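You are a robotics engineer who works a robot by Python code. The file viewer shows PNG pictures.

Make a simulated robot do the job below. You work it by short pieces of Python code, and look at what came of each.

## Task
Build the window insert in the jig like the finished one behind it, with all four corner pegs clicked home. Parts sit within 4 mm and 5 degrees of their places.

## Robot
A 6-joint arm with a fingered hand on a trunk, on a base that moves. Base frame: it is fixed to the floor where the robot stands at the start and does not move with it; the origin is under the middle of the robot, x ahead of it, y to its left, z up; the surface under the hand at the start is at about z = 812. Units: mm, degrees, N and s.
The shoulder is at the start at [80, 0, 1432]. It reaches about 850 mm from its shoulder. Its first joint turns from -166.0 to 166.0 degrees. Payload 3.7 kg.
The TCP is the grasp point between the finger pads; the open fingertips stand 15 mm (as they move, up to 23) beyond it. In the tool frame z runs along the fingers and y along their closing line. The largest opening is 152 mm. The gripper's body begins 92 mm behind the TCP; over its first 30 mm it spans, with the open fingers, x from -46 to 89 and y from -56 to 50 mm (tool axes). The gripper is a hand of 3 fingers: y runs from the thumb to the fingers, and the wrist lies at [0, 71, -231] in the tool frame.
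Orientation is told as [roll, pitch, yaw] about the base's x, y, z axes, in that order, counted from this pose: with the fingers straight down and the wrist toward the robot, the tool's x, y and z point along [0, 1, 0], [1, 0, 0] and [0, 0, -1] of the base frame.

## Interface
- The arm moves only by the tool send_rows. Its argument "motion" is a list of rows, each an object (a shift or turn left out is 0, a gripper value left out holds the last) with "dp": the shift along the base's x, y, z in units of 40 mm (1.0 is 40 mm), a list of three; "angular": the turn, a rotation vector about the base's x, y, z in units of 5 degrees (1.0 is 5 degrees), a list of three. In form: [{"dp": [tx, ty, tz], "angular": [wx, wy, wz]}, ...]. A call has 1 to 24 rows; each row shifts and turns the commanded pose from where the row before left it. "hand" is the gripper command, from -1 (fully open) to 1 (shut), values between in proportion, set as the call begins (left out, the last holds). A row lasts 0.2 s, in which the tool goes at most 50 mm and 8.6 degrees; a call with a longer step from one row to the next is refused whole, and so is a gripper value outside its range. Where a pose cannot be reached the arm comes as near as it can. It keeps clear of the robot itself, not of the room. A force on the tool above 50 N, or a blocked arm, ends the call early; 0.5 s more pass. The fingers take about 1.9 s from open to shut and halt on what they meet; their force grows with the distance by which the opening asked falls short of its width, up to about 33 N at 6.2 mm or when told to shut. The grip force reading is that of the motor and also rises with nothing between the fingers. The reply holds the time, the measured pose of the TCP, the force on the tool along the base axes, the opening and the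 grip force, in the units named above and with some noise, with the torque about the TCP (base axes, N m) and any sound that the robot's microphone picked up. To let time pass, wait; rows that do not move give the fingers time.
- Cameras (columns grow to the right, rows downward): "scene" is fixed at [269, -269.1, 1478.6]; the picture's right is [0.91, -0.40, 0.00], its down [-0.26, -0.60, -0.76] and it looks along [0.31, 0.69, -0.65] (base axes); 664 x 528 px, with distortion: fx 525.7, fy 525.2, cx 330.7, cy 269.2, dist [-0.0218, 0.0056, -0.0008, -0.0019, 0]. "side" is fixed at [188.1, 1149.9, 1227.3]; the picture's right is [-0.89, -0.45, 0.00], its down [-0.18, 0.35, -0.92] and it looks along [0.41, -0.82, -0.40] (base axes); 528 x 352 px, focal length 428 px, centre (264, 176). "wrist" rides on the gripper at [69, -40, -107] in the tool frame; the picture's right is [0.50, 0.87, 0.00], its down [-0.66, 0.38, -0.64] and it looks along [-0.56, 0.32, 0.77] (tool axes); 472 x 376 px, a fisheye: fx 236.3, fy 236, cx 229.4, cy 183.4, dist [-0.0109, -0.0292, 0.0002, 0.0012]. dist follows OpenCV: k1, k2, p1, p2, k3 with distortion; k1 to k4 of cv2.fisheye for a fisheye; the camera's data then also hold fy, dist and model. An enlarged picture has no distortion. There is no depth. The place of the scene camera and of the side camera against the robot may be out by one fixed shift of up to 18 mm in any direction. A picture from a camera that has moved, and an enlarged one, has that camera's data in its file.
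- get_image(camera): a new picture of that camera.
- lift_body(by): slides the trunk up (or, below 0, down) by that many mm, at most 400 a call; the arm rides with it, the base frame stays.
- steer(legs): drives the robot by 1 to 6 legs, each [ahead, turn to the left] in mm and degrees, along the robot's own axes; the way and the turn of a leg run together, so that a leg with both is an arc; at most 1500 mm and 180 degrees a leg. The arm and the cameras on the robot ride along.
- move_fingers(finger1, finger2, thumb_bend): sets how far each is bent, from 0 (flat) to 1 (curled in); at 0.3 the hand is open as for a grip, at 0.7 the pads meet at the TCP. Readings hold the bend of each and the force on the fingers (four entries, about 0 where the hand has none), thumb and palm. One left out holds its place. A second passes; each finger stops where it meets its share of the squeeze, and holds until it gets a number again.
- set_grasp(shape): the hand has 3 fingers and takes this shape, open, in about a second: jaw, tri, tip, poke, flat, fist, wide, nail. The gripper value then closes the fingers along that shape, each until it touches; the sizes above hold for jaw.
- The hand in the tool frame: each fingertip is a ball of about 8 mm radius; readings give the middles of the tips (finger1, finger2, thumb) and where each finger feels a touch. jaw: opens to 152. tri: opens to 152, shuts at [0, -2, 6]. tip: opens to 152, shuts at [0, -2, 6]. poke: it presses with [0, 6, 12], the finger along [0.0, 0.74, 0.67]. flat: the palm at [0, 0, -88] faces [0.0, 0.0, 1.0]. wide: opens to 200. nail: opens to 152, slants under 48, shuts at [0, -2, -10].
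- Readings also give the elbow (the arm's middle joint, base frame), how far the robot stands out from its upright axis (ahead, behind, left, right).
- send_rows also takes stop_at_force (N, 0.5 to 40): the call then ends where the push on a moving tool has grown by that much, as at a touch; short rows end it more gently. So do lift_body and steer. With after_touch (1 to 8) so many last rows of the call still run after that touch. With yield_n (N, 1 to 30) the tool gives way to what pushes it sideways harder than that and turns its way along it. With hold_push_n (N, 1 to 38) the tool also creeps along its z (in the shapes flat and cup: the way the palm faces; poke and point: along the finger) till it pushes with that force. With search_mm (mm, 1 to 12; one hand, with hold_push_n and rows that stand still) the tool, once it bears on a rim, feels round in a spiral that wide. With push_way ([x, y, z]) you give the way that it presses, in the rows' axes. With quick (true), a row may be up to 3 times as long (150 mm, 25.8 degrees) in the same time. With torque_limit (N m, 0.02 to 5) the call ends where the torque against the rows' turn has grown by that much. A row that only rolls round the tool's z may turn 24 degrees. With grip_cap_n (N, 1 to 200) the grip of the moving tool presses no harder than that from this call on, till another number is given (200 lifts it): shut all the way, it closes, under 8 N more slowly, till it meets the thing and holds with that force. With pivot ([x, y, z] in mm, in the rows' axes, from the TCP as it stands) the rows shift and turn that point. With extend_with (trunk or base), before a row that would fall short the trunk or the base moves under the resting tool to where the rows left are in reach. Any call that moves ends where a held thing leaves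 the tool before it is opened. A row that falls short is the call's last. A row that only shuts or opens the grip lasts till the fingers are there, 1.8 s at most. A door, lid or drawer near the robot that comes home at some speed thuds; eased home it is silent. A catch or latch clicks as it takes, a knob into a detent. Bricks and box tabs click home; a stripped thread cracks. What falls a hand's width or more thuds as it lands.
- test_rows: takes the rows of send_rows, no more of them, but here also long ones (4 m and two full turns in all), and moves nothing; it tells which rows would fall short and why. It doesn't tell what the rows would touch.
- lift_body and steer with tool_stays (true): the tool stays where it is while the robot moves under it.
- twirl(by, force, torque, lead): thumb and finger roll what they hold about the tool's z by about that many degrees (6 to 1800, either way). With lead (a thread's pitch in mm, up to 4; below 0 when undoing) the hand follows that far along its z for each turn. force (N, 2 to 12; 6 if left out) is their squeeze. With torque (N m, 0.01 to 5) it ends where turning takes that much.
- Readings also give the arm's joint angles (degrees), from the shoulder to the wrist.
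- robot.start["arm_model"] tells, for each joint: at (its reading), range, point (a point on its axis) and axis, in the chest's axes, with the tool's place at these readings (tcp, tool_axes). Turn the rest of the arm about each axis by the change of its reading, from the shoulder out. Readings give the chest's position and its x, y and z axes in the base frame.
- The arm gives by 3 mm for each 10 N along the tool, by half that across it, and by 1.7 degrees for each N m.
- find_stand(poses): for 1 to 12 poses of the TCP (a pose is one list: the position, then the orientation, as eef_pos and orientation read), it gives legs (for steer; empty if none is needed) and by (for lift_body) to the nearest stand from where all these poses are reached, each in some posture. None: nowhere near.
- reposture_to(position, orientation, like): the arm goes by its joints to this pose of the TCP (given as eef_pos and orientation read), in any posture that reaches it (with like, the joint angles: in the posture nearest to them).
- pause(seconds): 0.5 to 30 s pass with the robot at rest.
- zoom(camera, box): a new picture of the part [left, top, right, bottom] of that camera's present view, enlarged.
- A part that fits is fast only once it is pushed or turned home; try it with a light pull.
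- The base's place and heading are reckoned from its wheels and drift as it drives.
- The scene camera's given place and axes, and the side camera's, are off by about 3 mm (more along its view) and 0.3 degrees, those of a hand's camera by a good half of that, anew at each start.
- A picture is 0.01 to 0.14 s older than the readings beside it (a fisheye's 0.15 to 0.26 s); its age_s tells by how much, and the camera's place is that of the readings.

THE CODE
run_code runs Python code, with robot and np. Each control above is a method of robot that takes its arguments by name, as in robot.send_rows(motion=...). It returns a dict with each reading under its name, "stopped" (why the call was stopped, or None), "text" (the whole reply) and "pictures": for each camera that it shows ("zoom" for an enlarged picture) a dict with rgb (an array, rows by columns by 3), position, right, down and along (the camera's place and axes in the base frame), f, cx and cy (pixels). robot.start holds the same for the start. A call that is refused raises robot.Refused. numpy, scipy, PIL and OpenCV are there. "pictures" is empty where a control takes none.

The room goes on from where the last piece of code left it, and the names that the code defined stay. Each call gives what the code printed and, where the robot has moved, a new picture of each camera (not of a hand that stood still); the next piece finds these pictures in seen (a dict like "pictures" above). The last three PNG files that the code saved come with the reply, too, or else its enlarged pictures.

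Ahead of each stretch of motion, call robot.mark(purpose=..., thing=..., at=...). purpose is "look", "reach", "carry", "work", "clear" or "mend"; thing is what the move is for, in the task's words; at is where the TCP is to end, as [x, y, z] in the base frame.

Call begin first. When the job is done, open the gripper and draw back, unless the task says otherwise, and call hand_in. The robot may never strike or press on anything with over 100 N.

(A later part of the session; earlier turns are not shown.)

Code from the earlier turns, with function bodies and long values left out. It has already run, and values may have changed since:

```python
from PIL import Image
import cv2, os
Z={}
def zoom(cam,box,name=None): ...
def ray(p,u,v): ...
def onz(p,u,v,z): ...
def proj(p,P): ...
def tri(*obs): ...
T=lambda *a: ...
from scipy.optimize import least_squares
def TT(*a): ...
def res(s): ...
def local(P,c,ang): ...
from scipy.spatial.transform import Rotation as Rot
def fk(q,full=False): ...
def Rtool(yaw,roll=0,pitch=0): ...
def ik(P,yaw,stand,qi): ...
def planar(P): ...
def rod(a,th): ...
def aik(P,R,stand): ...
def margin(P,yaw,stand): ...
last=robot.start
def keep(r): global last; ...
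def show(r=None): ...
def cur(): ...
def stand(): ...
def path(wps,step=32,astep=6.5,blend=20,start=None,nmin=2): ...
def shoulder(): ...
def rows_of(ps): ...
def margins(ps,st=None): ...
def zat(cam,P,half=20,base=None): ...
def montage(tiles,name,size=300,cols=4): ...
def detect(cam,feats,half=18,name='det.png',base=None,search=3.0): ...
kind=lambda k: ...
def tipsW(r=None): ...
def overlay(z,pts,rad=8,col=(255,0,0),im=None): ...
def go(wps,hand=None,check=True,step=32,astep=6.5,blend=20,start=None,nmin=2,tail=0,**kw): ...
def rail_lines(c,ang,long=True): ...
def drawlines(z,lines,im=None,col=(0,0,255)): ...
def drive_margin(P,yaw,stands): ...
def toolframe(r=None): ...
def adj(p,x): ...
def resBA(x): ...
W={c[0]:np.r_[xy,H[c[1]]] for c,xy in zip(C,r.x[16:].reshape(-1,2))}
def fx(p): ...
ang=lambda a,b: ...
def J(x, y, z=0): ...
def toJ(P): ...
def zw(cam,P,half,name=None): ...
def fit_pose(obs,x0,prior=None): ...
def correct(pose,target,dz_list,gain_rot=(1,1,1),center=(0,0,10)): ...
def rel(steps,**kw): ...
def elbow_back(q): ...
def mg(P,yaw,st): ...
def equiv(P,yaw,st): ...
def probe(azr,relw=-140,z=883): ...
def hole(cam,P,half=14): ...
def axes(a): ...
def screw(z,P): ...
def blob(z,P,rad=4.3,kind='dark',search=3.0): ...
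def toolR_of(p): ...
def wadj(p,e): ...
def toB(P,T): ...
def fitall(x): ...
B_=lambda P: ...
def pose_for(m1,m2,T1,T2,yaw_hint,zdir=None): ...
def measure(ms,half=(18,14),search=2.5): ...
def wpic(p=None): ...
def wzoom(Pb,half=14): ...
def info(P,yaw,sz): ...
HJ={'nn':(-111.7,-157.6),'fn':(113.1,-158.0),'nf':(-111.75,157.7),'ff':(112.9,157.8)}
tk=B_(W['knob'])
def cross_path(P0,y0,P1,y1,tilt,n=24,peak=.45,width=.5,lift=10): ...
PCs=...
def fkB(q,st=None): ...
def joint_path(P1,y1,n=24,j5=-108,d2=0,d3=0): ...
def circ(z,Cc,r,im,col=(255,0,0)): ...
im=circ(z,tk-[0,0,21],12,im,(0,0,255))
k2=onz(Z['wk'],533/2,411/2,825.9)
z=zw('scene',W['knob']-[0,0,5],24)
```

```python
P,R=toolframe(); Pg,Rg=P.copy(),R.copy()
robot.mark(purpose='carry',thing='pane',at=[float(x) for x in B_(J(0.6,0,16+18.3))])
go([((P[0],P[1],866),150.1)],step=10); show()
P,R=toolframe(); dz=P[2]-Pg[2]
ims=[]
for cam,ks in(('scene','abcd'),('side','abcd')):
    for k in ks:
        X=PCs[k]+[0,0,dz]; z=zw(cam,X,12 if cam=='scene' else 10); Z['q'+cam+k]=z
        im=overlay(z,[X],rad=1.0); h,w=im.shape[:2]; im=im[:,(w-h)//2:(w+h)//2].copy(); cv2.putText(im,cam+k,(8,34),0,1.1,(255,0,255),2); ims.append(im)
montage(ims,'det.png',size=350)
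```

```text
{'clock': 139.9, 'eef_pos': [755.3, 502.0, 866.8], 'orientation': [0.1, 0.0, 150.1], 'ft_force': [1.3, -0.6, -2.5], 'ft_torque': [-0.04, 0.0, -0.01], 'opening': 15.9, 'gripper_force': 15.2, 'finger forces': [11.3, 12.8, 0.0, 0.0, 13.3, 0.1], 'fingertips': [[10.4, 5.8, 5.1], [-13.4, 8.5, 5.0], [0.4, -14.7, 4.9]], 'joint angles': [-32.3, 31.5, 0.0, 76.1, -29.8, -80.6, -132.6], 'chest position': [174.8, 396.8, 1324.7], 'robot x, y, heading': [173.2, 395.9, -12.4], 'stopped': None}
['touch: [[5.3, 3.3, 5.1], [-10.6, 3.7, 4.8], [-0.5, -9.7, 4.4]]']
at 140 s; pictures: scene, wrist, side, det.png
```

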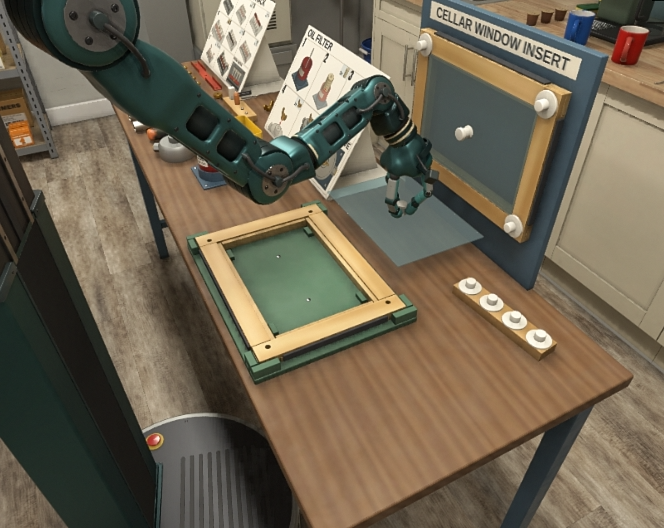

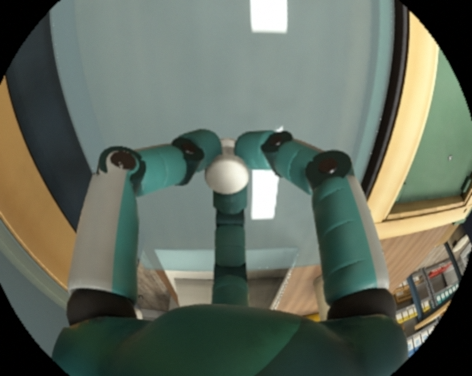

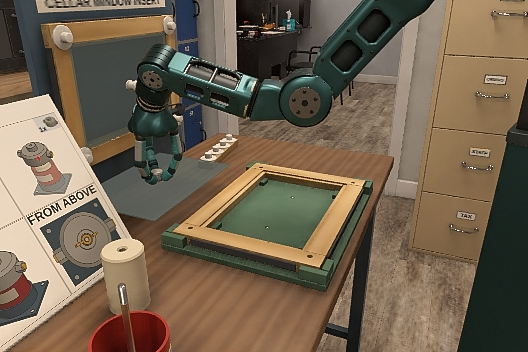

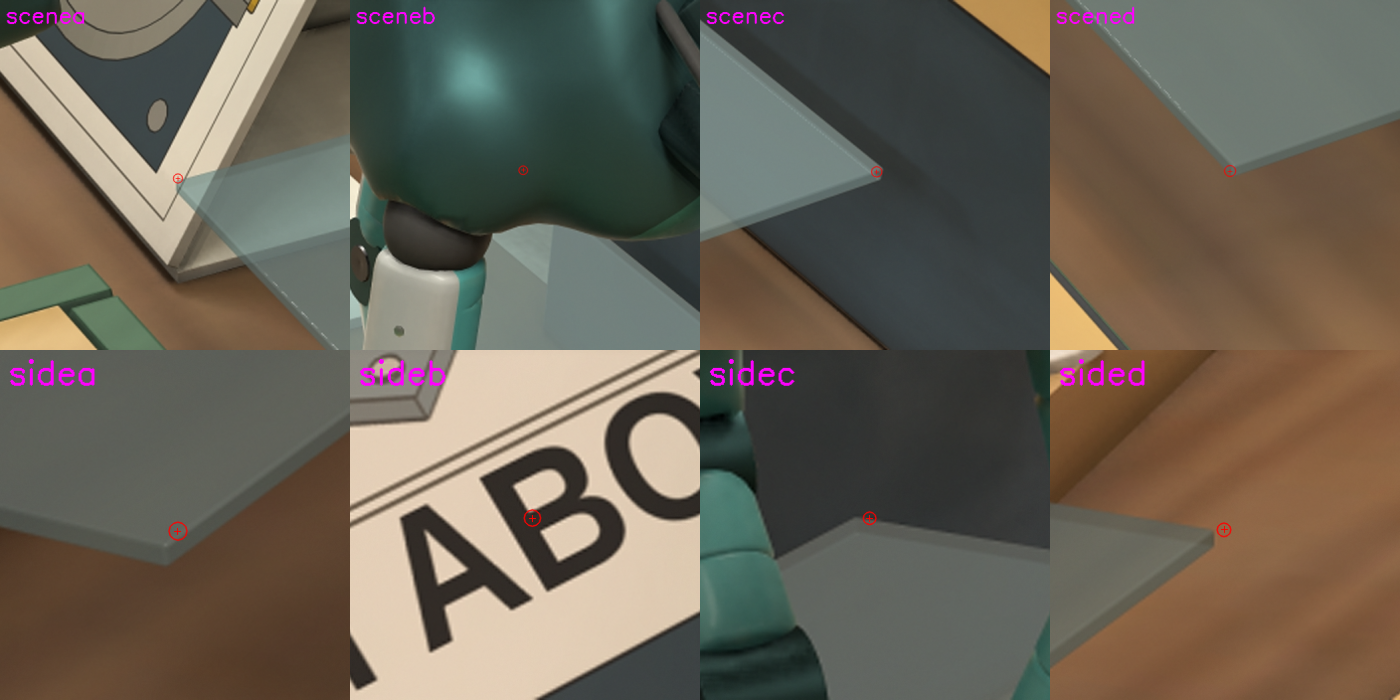

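```python
pc=np.mean(list(PCs.values()),0)+[0.8,0.8,0]
d=B_(J(0.6,0))-B_(pc); tp_=np.array([P[0]+d[0],P[1]+d[1],855.5]); print(tp_)
w=[((tp_[0]+25,tp_[1]+5,867),150.2),(tp_,150.2)]
print(margins(path(w,step=22,blend=15)))
go(w,step=22,blend=15); show()
PM={'a':(-99,144.2),'b':(99,144.2),'c':(99,-144.2),'d':(-99,-144.2)}
def pane_tiles(zj):
    ims=[]
    for cam in('scene','side'):
        for k in 'abcd':
            X=J(PM[k][0]+.6,PM[k][1],zj); z=zw(cam,X,12 if cam=='scene' else 10); Z['q'+cam+k]=z
            im=overlay(z,[X],rad=1.0); h,w=im.shape[:2]; im=im[:,(w-h)//2:(w+h)//2].copy(); cv2.putText(im,cam+k,(8,34),0,1.1,(255,0,255),2); ims.append(im)
    montage(ims,'det.png',size=350)
pane_tiles(last['eef_pos'][2]-818.1+803.3-812.1)
```

```text
[492.19 446.98 855.5 ]
[35. 34. 31. 29. 27. 25. 23. 22. 21. 19. 19. 18. 17. 15. 15.]
{'clock': 143.2, 'eef_pos': [491.8, 447.0, 855.3], 'orientation': [0.0, 0.1, 150.0], 'ft_force': [0.6, 0.3, -2.6], 'ft_torque': [0.0, 0.04, -0.02], 'opening': 16.0, 'gripper_force': 15.4, 'finger forces': [11.2, 13.3, 0.0, 0.1, 13.7, 0.0], 'fingertips': [[10.4, 5.8, 5.1], [-13.4, 8.5, 5.0], [0.4, -14.7, 4.9]], 'joint angles': [-42.7, -12.3, 0.0, 133.0, -34.2, -96.5, -131.3], 'chest position': [174.3, 396.5, 1324.7], 'robot x, y, heading': [173.2, 395.9, -12.4], 'stopped': None}
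['touch: [[4.7, 3.3, 4.5], [-10.4, 4.8, 5.8], [-0.7, -9.8, 5.2]]']
at 143 s; pictures: scene, wrist, side, det.png
```

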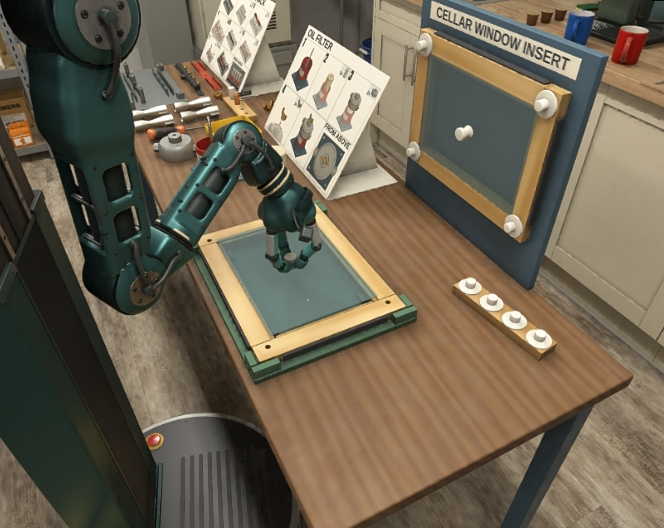

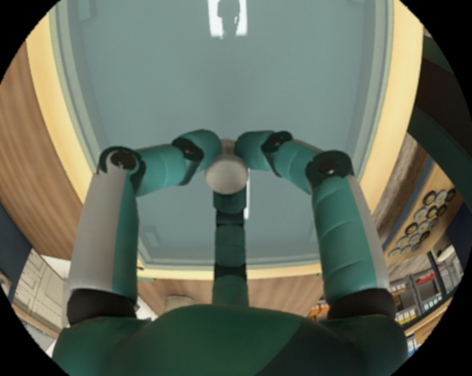

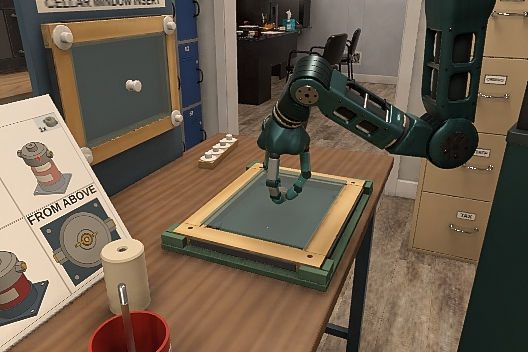

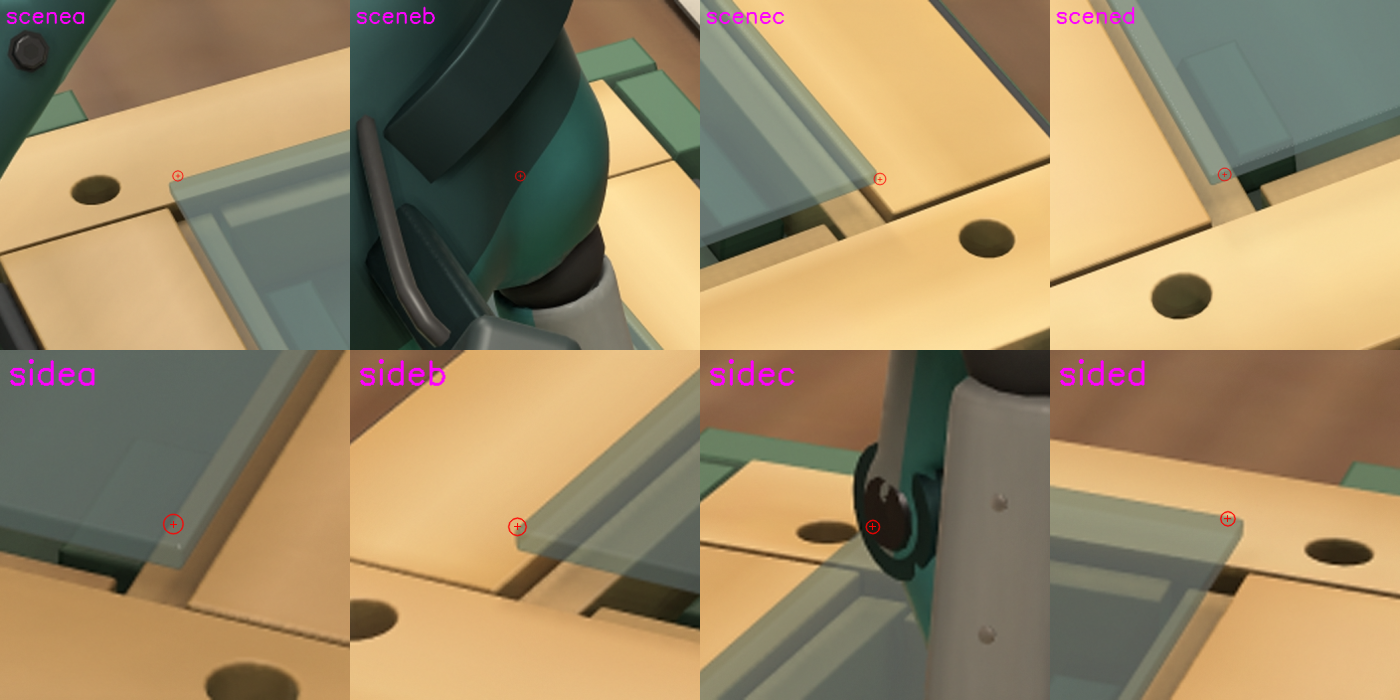

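```python
def tile_uv(name,x,y,size=350):
    z=Z[name]; h,w=z['rgb'].shape[:2]; s=h/size
    return z,(w-h)//2+(x%size+.5)*s-.5,(y%size+.5)*s-.5
obs=[tile_uv('qscenea',169,183)+((-99,144.2,3),),tile_uv('qscenec',877,176)+((99,-144.2,3),),tile_uv('qscened',1213,176)+((-99,-144.2,3),),
     tile_uv('qsidea',180,546)+((-99,144.2,3),),tile_uv('qsideb',517,531)+((99,144.2,3),),tile_uv('qsided',1242,521)+((-99,-144.2,3),)]
print(toJ(tri(obs[0][:3],obs[3][:3])[0]),toJ(tri(obs[2][:3],obs[5][:3])[0]))
pose,e=fit_pose(obs,[0,0,25,0,0,0]); print(pose,e)
```

```text
[-99.83 145.29  26.54] [-100.32 -143.89   28.49]
[-0.67  0.31 25.19 -0.36 -0.43 -0.12] [0.8  0.95 0.14 0.26 0.79 0.53]
at 143 s; pictures: none, as the robot has not moved
```

```python
rel([(1.2,-0.3,-1.5,0.3,0.3,0.1)]+[(0,0,-2)]*5,stop_at_force=7); show()
pane_tiles(19.5)
```

```text
{'clock': 144.9, 'eef_pos': [492.9, 446.1, 846.2], 'orientation': [-0.4, -0.4, 150.0], 'ft_force': [-0.6, -1.1, 4.7], 'ft_torque': [-0.05, -0.03, -0.01], 'opening': 16.2, 'gripper_force': 15.2, 'finger forces': [12.7, 15.1, 0.1, 0.0, 16.8, 0.0], 'fingertips': [[10.4, 5.8, 5.1], [-13.4, 8.5, 5.0], [0.4, -14.7, 4.9]], 'joint angles': [-41.7, -12.7, 0.0, 131.2, -33.0, -94.3, -130.6], 'chest position': [174.2, 395.9, 1323.3], 'robot x, y, heading': [173.2, 395.9, -12.4], 'stopped': None}
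['touch: [[6.7, 2.7, 6.4], [-9.7, 5.5, 5.9], [-1.4, -10.9, 6.1]]']
at 145 s; pictures: scene, wrist, side, det.png
```

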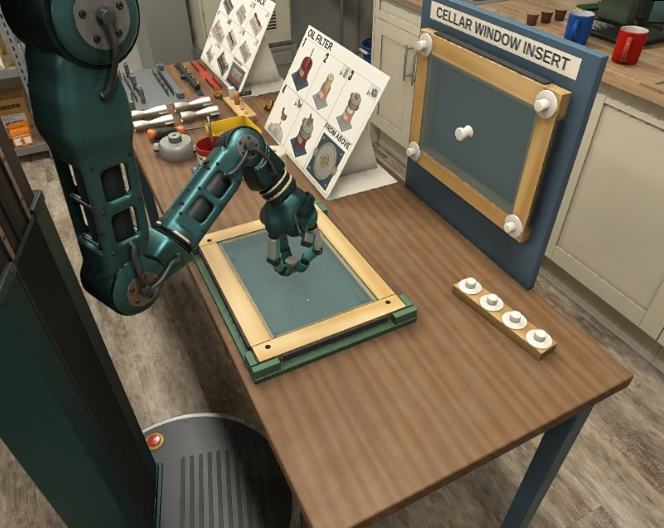

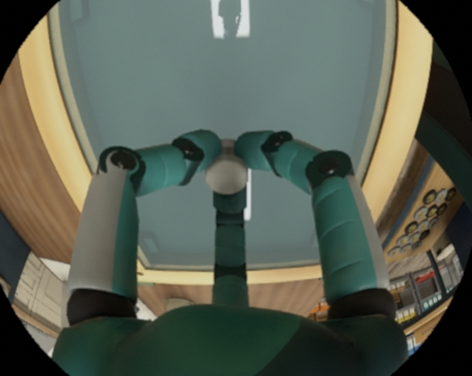

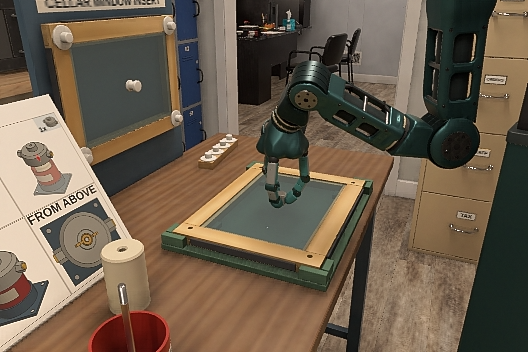

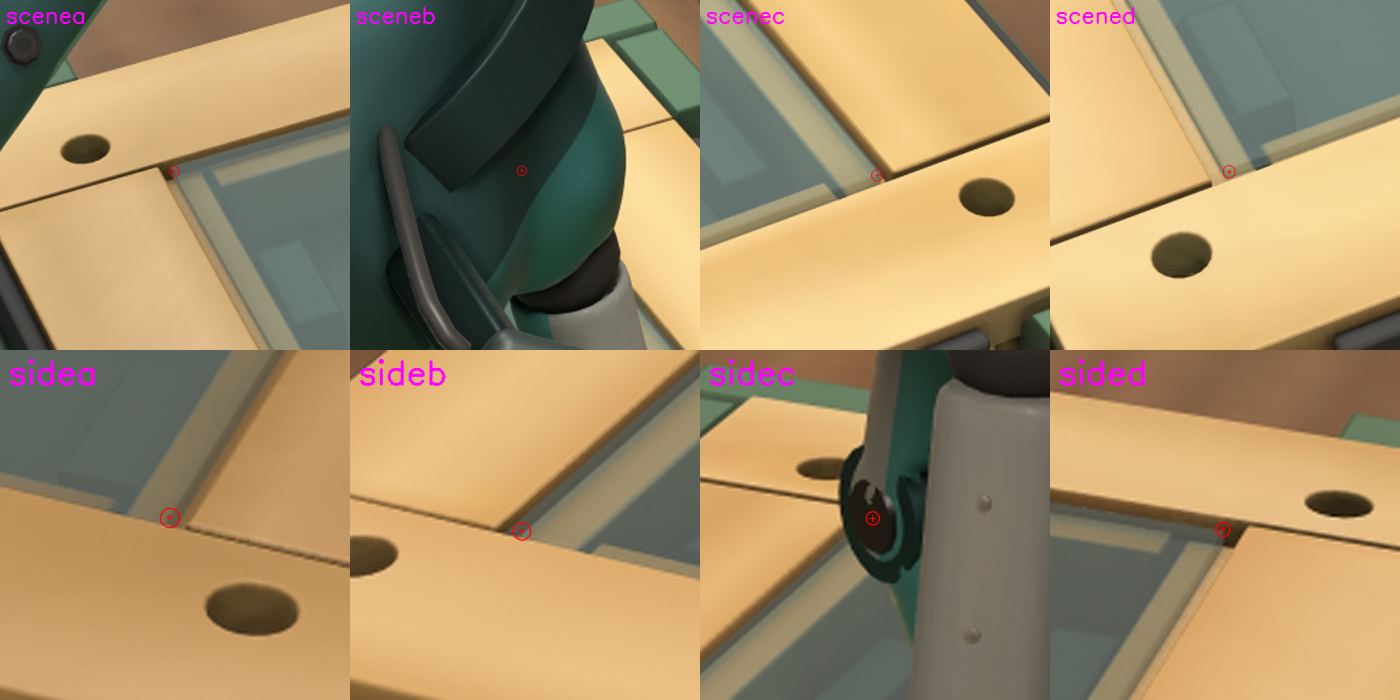

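```python
P,O=cur()
robot.mark(purpose='clear',thing='pane',at=[float(P[0]),float(P[1]),884])
rel([(0,0,0)]*4+[(0,0,8),(0,0,16),(0,0,14)],hand=0.48); show()
t=B_(W['p1'])+[-2,-1.5,0]
robot.mark(purpose='reach',thing='first peg',at=[float(t[0]),float(t[1]),838.3])
w=[((t[0]-25,t[1]+12,886),136),((t[0],t[1],864),135)]
print(margins(path(w,step=28,blend=20)))
go(w,step=28,blend=20,hand=0.62); show()
def pegview(t,name='a.png',half=45):
    z=wzoom(t-[0,0,7],half); im=z['rgb'].copy(); im=circ(z,t-[0,0,1],9,im); im=circ(z,t-[0,0,14],20.5,im,(0,0,255))
    Image.fromarray(im).resize((944,944),Image.BICUBIC).save(name); return z
Z['wp']=pegview(t)
```

```text
{'clock': 147.9, 'eef_pos': [492.5, 446.6, 881.3], 'orientation': [-0.4, -0.5, 150.0], 'ft_force': [0.1, -1.3, 0.0], 'ft_torque': [0.01, -0.03, 0.02], 'opening': 39.1, 'gripper_force': 0.0, 'finger forces': [0.0, 0.0, 0.1, 0.1, 0.0, 0.0], 'fingertips': [[24.1, 14.5, 6.2], [-24.4, 15.0, 6.0], [-0.1, -28.0, 5.6]], 'joint angles': [-41.6, -9.8, 0.0, 137.3, -33.7, -101.9, -135.6], 'chest position': [175.4, 395.9, 1323.7], 'robot x, y, heading': [173.2, 395.9, -12.4], 'stopped': None}
[10. 11. 13. 16. 18. 19. 21. 22. 24. 25. 26. 26. 28. 30. 31.]
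{'clock': 151.1, 'eef_pos': [775.5, 279.6, 863.9], 'orientation': [0.4, -0.1, 135.2], 'ft_force': [0.4, 0.3, -0.5], 'ft_torque': [0.0, 0.02, 0.01], 'opening': 29.8, 'gripper_force': 0.1, 'finger forces': [0.0, 0.0, 0.0, 0.0, 0.1, 0.0], 'fingertips': [[19.8, 10.3, 6.0], [-18.8, 10.5, 5.4], [0.4, -22.0, 6.4]], 'joint angles': [-6.7, 32.9, 0.0, 73.1, -24.9, -74.5, -141.3], 'chest position': [175.3, 395.8, 1323.7], 'robot x, y, heading': [173.2, 395.9, -12.4], 'stopped': None}
at 151 s; pictures: scene, wrist, side, a.png
```

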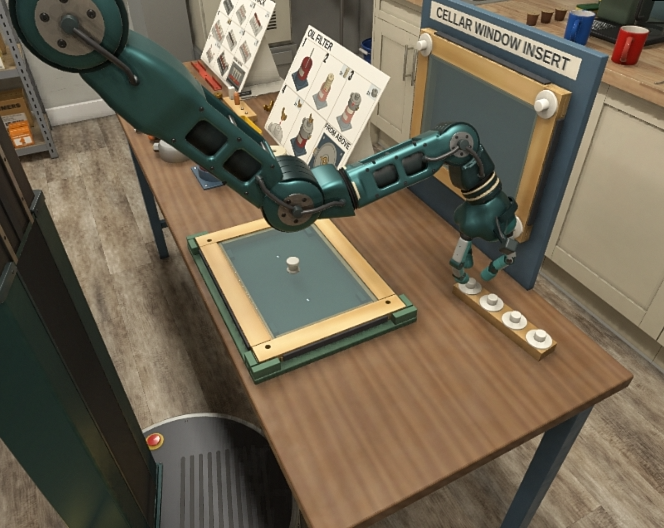

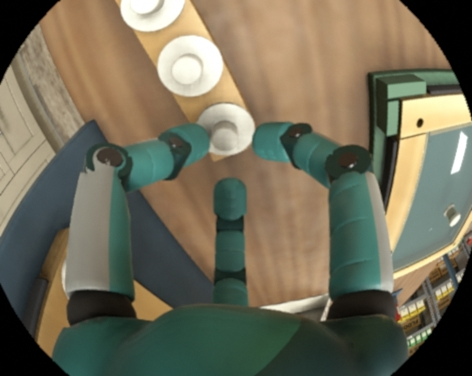

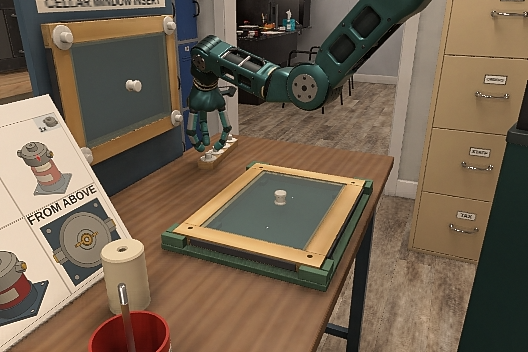

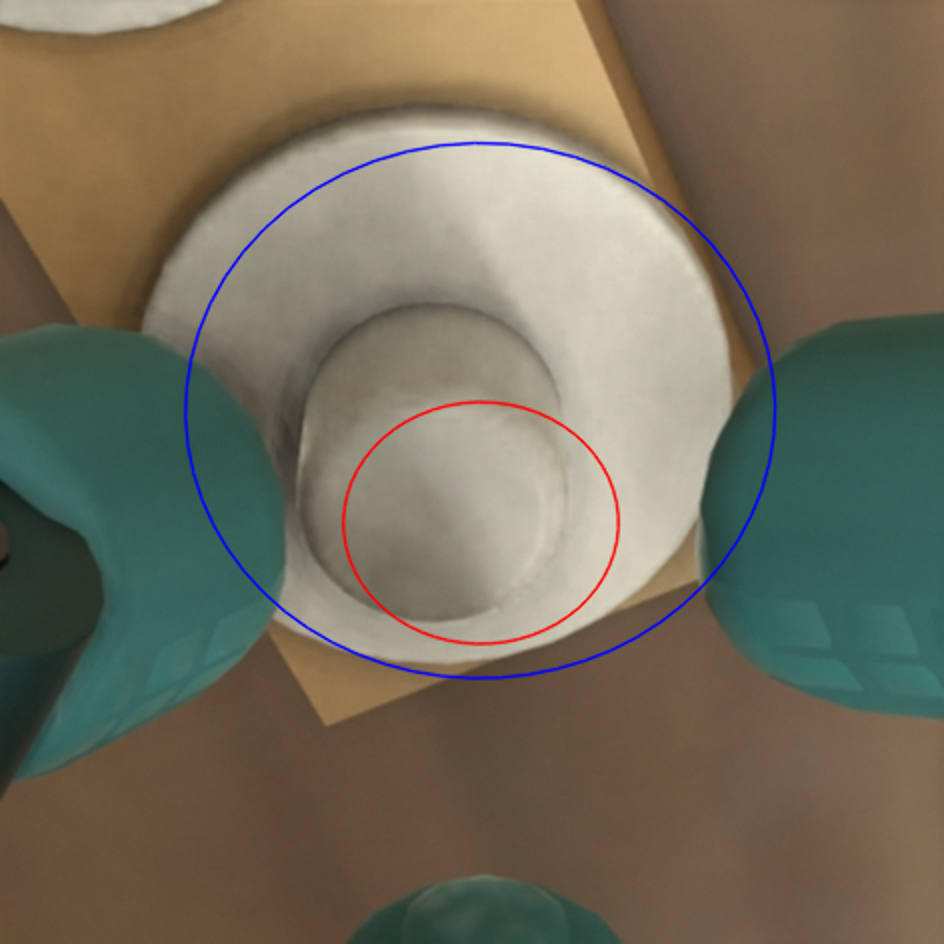

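```python
k2=onz(Z['wp'],435/2,392/2,822.9); k3=onz(Z['wp'],433/2,502/2,835.9); print(k2,k3,k2-B_(W['p1']))
k=(k2+k3)/2
go([((k[0],k[1],853),135),((k[0],k[1],838.8),135)],step=5,blend=3,stop_at_force=4); show()
keep(robot.send_rows(motion=[{'dp':[0,0,0]}]*9,hand=1,grip_cap_n=18)); show()
```

```text
[776.94 275.09 822.9 ] [777.24 276.25 835.9 ] [  0.18  -5.18 -14.02]
{'clock': 152.9, 'eef_pos': [776.4, 272.9, 839.2], 'orientation': [-0.2, -0.2, 134.7], 'ft_force': [-0.1, -0.2, -0.1], 'ft_torque': [0.01, -0.02, 0.01], 'opening': 29.8, 'gripper_force': 0.0, 'finger forces': [0.1, 0.0, 0.0, 0.0, 0.0, 0.1], 'fingertips': [[19.8, 10.3, 6.0], [-18.8, 10.5, 5.4], [0.4, -22.0, 6.4]], 'joint angles': [-5.8, 32.6, 0.0, 68.4, -25.0, -69.6, -139.3], 'chest position': [175.3, 395.8, 1323.7], 'robot x, y, heading': [173.2, 395.9, -12.4], 'stopped': None}
{'clock': 155.9, 'eef_pos': [776.4, 272.9, 839.5], 'orientation': [-0.2, -0.2, 134.7], 'ft_force': [0.8, -0.1, -0.9], 'ft_torque': [0.01, 0.01, -0.01], 'opening': 14.0, 'gripper_force': 12.7, 'finger forces': [12.1, 12.7, 0.0, 0.1, 8.7, 0.0], 'fingertips': [[8.6, 5.1, 5.2], [-17.8, 9.8, 5.6], [-0.3, -11.0, 5.4]], 'joint angles': [-5.8, 32.6, 0.0, 68.5, -24.9, -69.7, -139.3], 'chest position': [175.3, 395.7, 1323.7], 'robot x, y, heading': [173.2, 395.9, -12.4], 'stopped': None}
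['mean force: [-0.26, -0.09, 0.15]', 'touch: [[4.0, 3.2, 5.8], [-13.0, 7.4, 5.2], [-2.1, -5.4, 5.5]]']
at 156 s; pictures: scene, wrist, side
```

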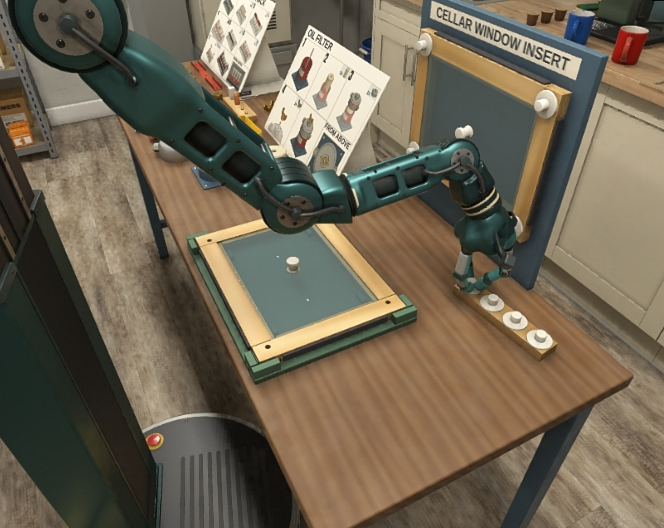

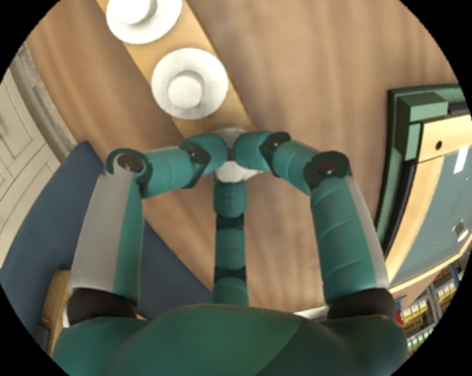

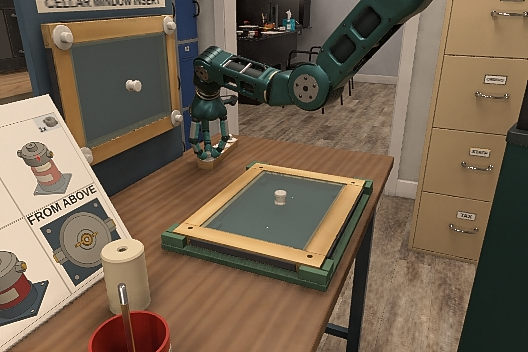

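```python
hp={k:J(h[0],h[1],20.35) for k,h in HJ.items()}
tt=B_(hp['nf']); robot.mark(purpose='carry',thing='first peg',at=[float(tt[0]),float(tt[1]),851])
rel([(0,0,4),(0,0,7),(0,0,9),(0,0,10),(0,0,8),(0,0,4)]); show()
P,R=toolframe(); X=P+R@np.array([-5,3,20]); X=X-(B_(X)-X)
a=zw('scene',X,26,'g1'); b=zw('side',X,18,'g2')
Image.fromarray(overlay(a,[X],rad=1)).save('a.png'); Image.fromarray(overlay(b,[X],rad=1)).save('b.png')
```

```text
{'clock': 157.5, 'eef_pos': [775.3, 272.2, 880.7], 'orientation': [-0.3, -0.1, 134.7], 'ft_force': [0.6, -0.4, -0.2], 'ft_torque': [0.0, 0.01, 0.02], 'opening': 14.0, 'gripper_force': 12.5, 'finger forces': [11.6, 13.0, 0.0, 0.1, 8.9, 0.0], 'fingertips': [[8.6, 5.1, 5.2], [-17.8, 9.8, 5.6], [-0.3, -11.0, 5.4]], 'joint angles': [-5.6, 33.6, 0.0, 75.8, -23.9, -77.1, -143.0], 'chest position': [175.3, 395.7, 1323.7], 'robot x, y, heading': [173.2, 395.9, -12.4], 'stopped': None}
['touch: [[3.9, 4.3, 5.5], [-13.8, 6.6, 6.4], [-1.9, -6.4, 5.0]]']
at 158 s; pictures: scene, wrist, side, a.png, b.png
```

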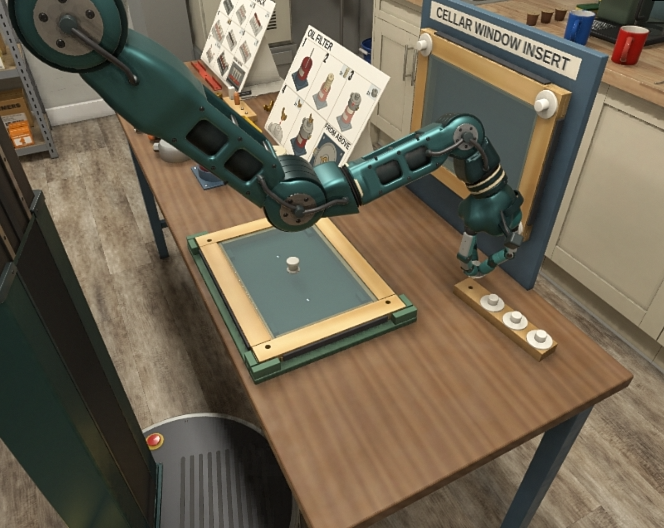

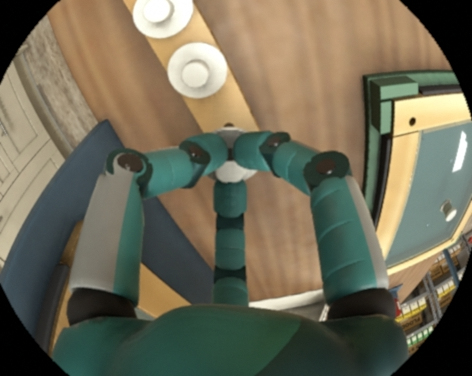

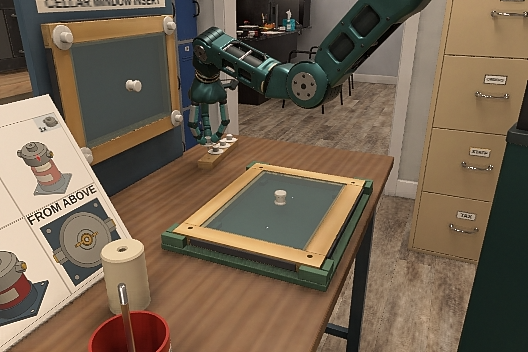

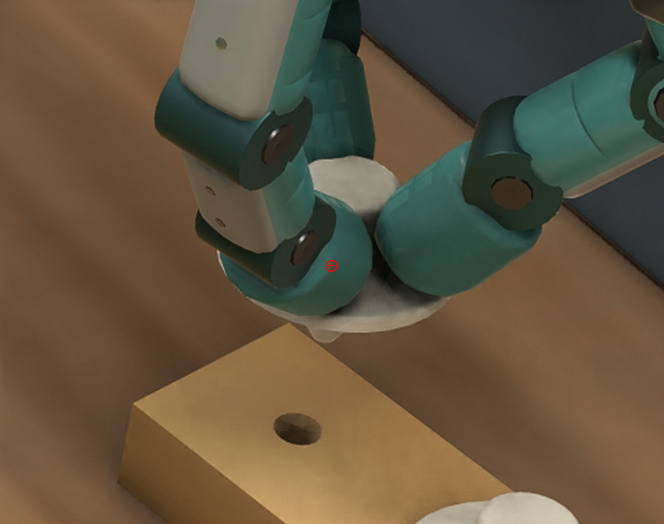

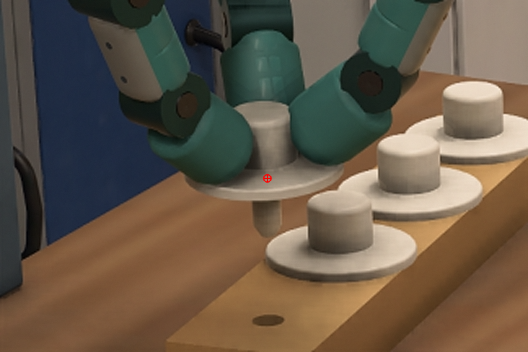

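```python
tipW,e=tri((Z['g1'],325,335),(Z['g2'],267,233)); topW,e2=tri((Z['g1'],351,180),(Z['g2'],264,112))
P,R=toolframe(); mt=R.T@(B_(tipW)-P); print(mt,e,R.T@(B_(topW)-P),e2,tipW-topW)
def peg_pose(mt,hole,h,yaw):
    return B_(hole)+[0,0,h]-Rtool(yaw)@mt
yw=200; tg=peg_pose(mt,hp['nf'],6,yw); print(tg)
w=[((P[0]-30,P[1]+25,897),139),((tg[0]+25,tg[1]-18,893),yw-3),(tg,yw)]
print(margins(path(w,step=32,blend=20)))
go(w,step=32,blend=20); show()
def look_peg(mt,hole):
    P,R=toolframe(); X=P+R@mt; X=X-(B_(X)-X)
    a=zw('scene',X+[0,0,8],20,'g1'); b=zw('side',X+[0,0,8],18,'g2'); print('predicted tip - hole',X-hole)
    for z,n in((a,'a.png'),(b,'b.png')):
        im=overlay(z,[X],rad=.6); im=circ(z,hole,4.3,im,(0,0,255)); Image.fromarray(im).save(n)
look_peg(mt,hp['nf'])
```

```text
[-5.22  1.28 36.15] [0.14, 0.14] [-5.37  3.19  1.17] [0.65, 0.65] [  1.34  -1.29 -34.98]
[377.15 596.78 874.57]
[29. 27. 24. 21. 19. 17. 15. 14. 13. 13. 14. 12. 10.  8.  7.  7.  7.  9. 11.]
{'clock': 161.6, 'eef_pos': [377.9, 598.5, 874.0], 'orientation': [0.1, 0.1, -159.9], 'ft_force': [0.1, -0.1, 0.1], 'ft_torque': [0.01, 0.01, -0.04], 'opening': 14.0, 'gripper_force': 12.6, 'finger forces': [10.7, 13.9, 0.1, 0.0, 8.8, 0.0], 'fingertips': [[8.6, 5.1, 5.2], [-17.8, 9.8, 5.6], [-0.3, -11.0, 5.4]], 'joint angles': [-86.0, -10.7, 0.0, 136.3, -31.5, -97.6, -138.9], 'chest position': [175.2, 395.6, 1323.7], 'robot x, y, heading': [173.2, 395.9, -12.4], 'stopped': None}
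['touch: [[3.9, 4.5, 6.1], [-13.1, 7.3, 5.1], [-2.1, -6.0, 5.0]]']
predicted tip - hole [0.8  1.65 5.42]
at 162 s; pictures: scene, wrist, side, a.png, b.png
```

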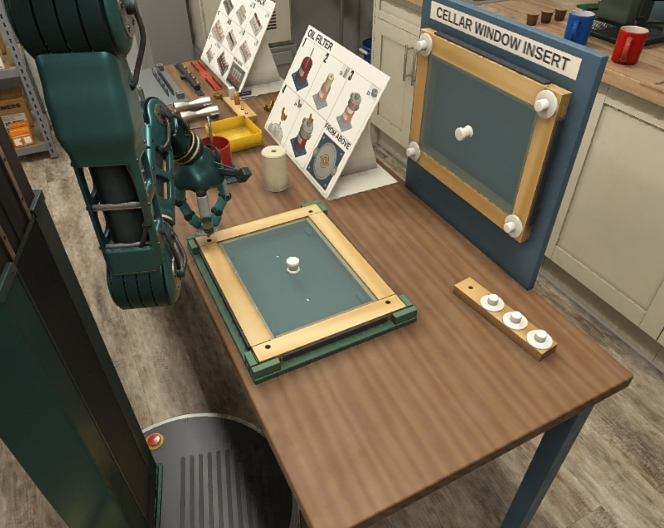

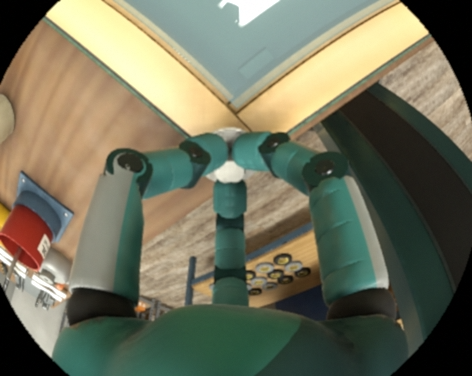

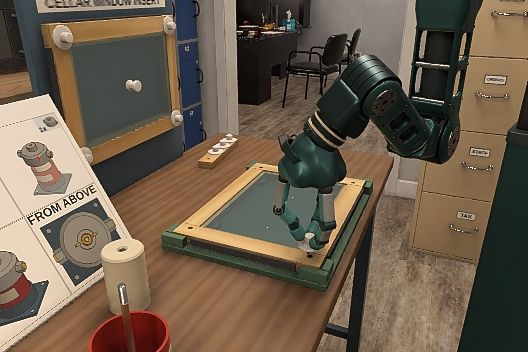

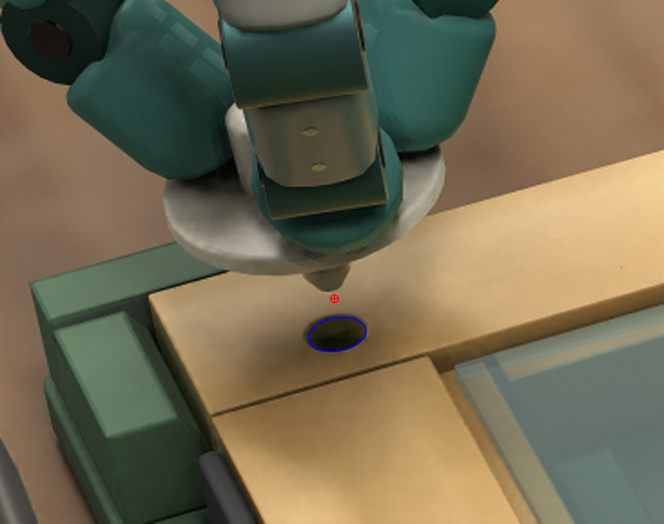

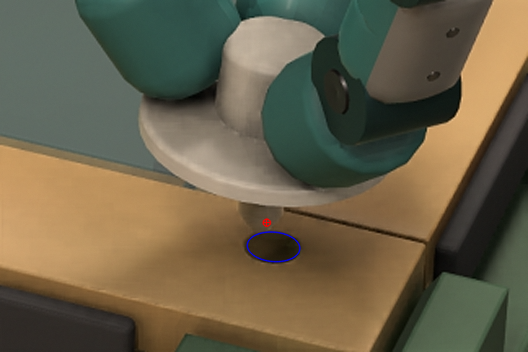

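```python
def fit_peg(rim,tips,x0):
    """rim: [(pic,[(u,v)...],level)] points of the washer's outline; tips: [(pic,u,v)]; x: washer bottom centre and lean"""
    a=np.linspace(0,2*np.pi,360)
    def f(x):
        R=Rot.from_rotvec([x[3],x[4],0],degrees=True).as_matrix(); out=[]
        for p,pts,lev in rim:
            Cc=x[:3]+(np.stack([20.6*np.cos(a),20.6*np.sin(a),lev+0*a],1))@R.T; uv=proj(p,Cc); s=p['f']/((x[:3]-p['position'])@p['along'])
            for q in pts: out.append(np.min(np.linalg.norm(uv-q,axis=1))/s)
        for p,u,v in tips:
            o,d=ray(p,u,v); w=x[:3]+R@[0,0,-x[5]]-o; out+=list(w-d*(w@d))
        return np.r_[out,(x[5]-18)/2]
    r=least_squares(f,np.r_[x0,0,0,18]); return r.x,np.abs(r.fun).max()
tipW,e=tri((Z['g1'],329,284),(Z['g2'],262,225)); print(tipW-hp['nf'],e)
x,e=fit_peg([(Z['g1'],[(165,215),(180,245),(215,265),(265,275),(330,268),(410,235),(436,205),(445,175)],0.7),(Z['g2'],[(139,125),(150,152),(190,186),(240,203),(285,207),(340,200),(380,180)],0.5)],[(Z['g1'],329,284),(Z['g2'],262,225)],tipW+[0,0,18])
print(x[:3]-hp['nf'],x[3:],e)
```

```text
[0.71 4.18 6.42] [0.07, 0.07]
[ 0.2   4.23 23.3 ] [ 0.22 -1.52 17.05] 0.6693153523843687
at 162 s; pictures: none, as the robot has not moved
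```

```python
rel([(-0.6,-4.2,-1.5),(0,0,-2)]+[(0,0,-3)]*7,stop_at_force=8); show()
look_peg(mt,hp['nf'])
```

```text
{'clock': 164.1, 'eef_pos': [378.2, 594.9, 854.2], 'orientation': [0.1, 0.0, -159.9], 'ft_force': [0.8, 0.2, -1.4], 'ft_torque': [-0.04, -0.01, 0.01], 'opening': 14.2, 'gripper_force': 17.9, 'finger forces': [14.9, 19.7, 0.0, 0.0, 13.5, 0.1], 'fingertips': [[8.6, 5.1, 5.2], [-17.6, 10.0, 5.2], [0.4, -10.0, 3.6]], 'joint angles': [-85.5, -13.1, 0.0, 133.5, -30.8, -93.1, -136.6], 'chest position': [175.2, 395.6, 1323.6], 'robot x, y, heading': [173.2, 395.9, -12.4], 'stopped': "stopped in row 9: the force on the tool changed by as much as was asked; the commanded pose now lies on the row's line, as far along as the tool got"}
['touch: [[3.1, 4.3, 5.1], [-13.0, 6.6, 5.1], [-1.4, -6.0, 5.3]]', "stopped in row 9: the force on the tool changed by as much as was asked; the commanded pose now lies on the row's line, as far along as the tool got"]
predicted tip - hole [  1.06  -1.97 -14.38]
at 164 s; pictures: scene, wrist, side, a.png, b.png
```

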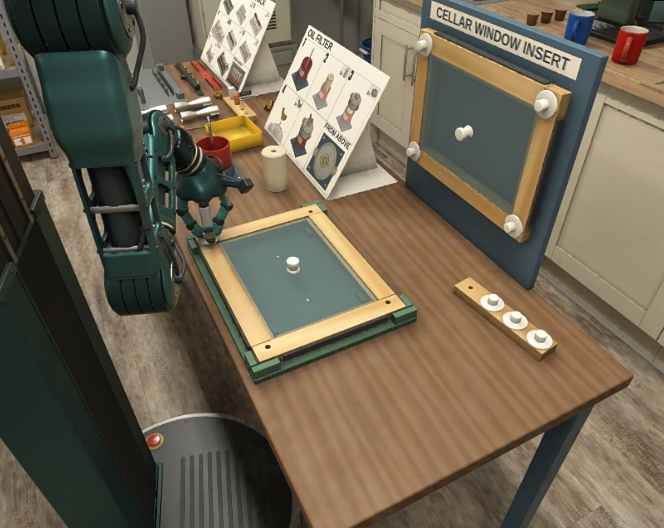

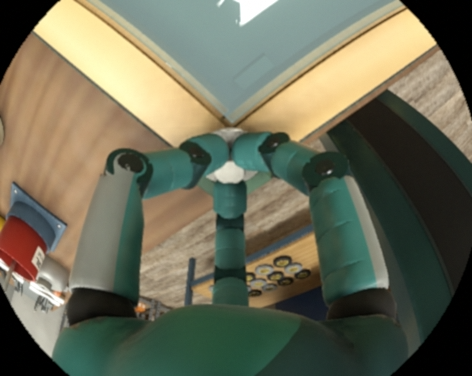

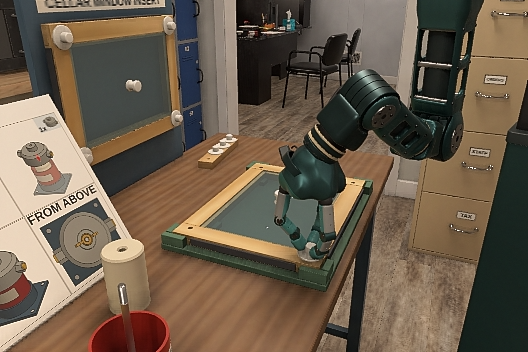

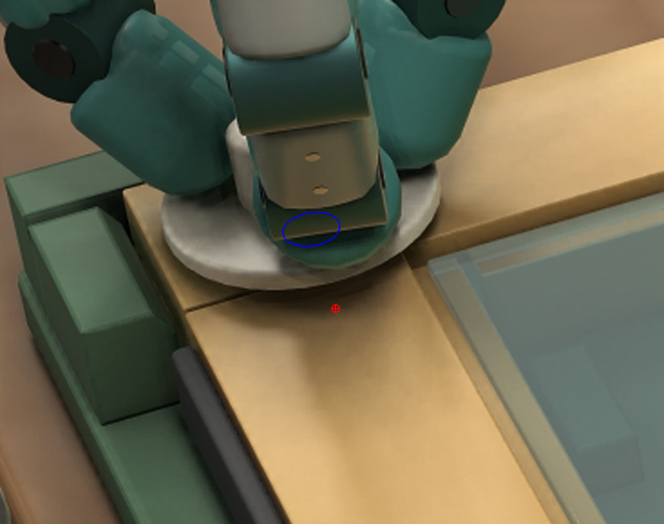

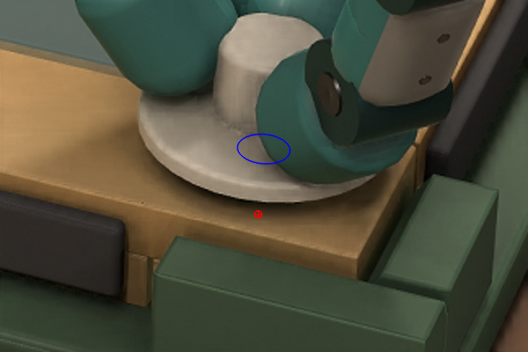

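```python
robot.mark(purpose='work',thing='first peg',at=[378.2,594.9,850.5])
rel([(0,0,-1.5)]*8,stop_at_force=28); show()
look_peg(mt,hp['nf'])
```

```text
{'clock': 166.2, 'eef_pos': [378.7, 595.3, 849.4], 'orientation': [-0.2, 0.2, -159.9], 'ft_force': [0.7, -3.4, 16.3], 'ft_torque': [-0.03, 0.14, 0.03], 'opening': 14.0, 'gripper_force': 17.7, 'finger forces': [22.2, 24.5, 0.2, 0.0, 14.8, 0.0], 'fingertips': [[8.6, 5.1, 5.2], [-17.6, 10.0, 5.2], [-0.2, -11.7, 5.2]], 'joint angles': [-85.4, -13.5, 0.0, 132.4, -30.8, -91.6, -135.8], 'chest position': [173.2, 395.3, 1323.3], 'robot x, y, heading': [173.3, 395.9, -12.4], 'stopped': None}
['touch: [[4.1, 3.4, 7.5], [-12.8, 8.0, 6.6], [-1.9, -5.9, 4.9]]', 'heard: snap']
predicted tip - hole [  1.61  -1.35 -19.16]
at 166 s; pictures: scene, wrist, side, a.png, b.png
```

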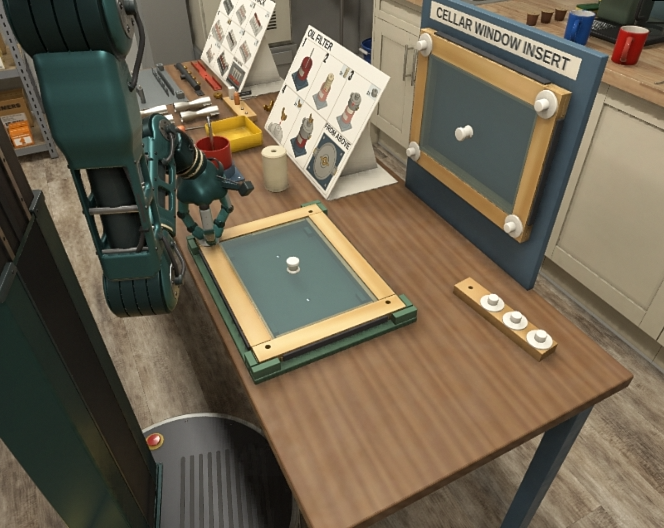

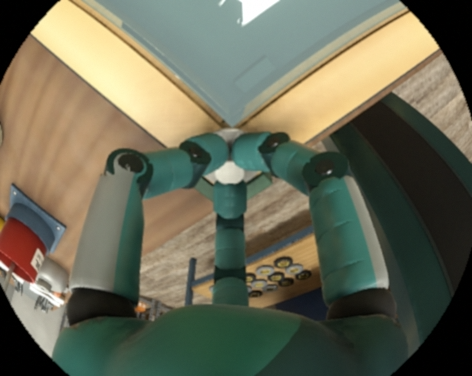

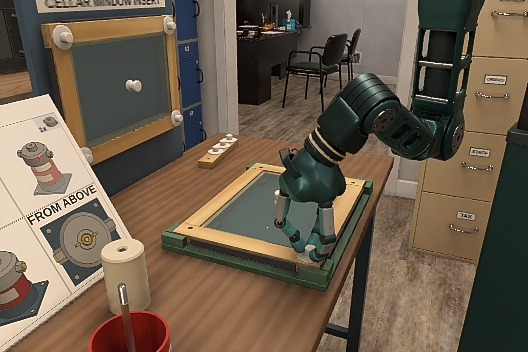

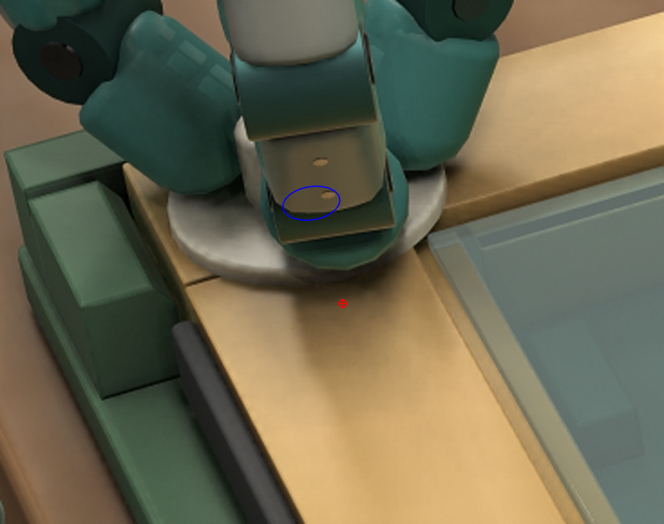

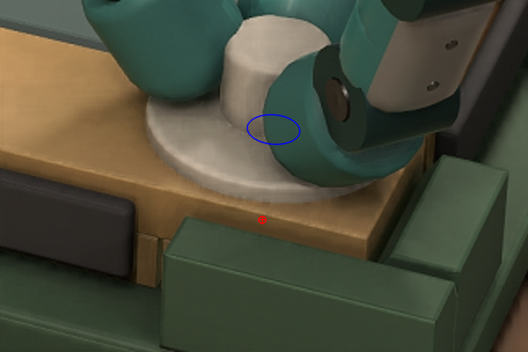

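```python
rel([(0,0,3.5),(0,0,3.5),(0,0,2.6),(0,0,0),(0,0,0),(0,0,0)]); show()
look_peg(mt,hp['nf'])
```

```text
{'clock': 167.5, 'eef_pos': [377.9, 594.8, 851.5], 'orientation': [0.1, 0.0, -159.8], 'ft_force': [0.4, 0.2, -2.3], 'ft_torque': [0.0, 0.02, -0.01], 'opening': 14.4, 'gripper_force': 18.1, 'finger forces': [14.2, 17.4, 0.1, 0.1, 11.9, 0.0], 'fingertips': [[7.7, 4.8, 4.4], [-18.6, 10.0, 5.2], [-0.1, -9.8, 3.6]], 'joint angles': [-85.4, -13.5, 0.0, 133.1, -30.7, -92.3, -136.2], 'chest position': [174.1, 397.6, 1323.1], 'robot x, y, heading': [173.2, 396.0, -12.4], 'stopped': None}
['mean force: [1.06, -0.82, -3.11]', 'touch: [[3.8, 3.7, 4.8], [-13.0, 8.4, 4.2], [-2.3, -5.2, 4.3]]']
predicted tip - hole [  0.75  -2.08 -17.08]
at 168 s; pictures: scene, wrist, side, a.png, b.png
```

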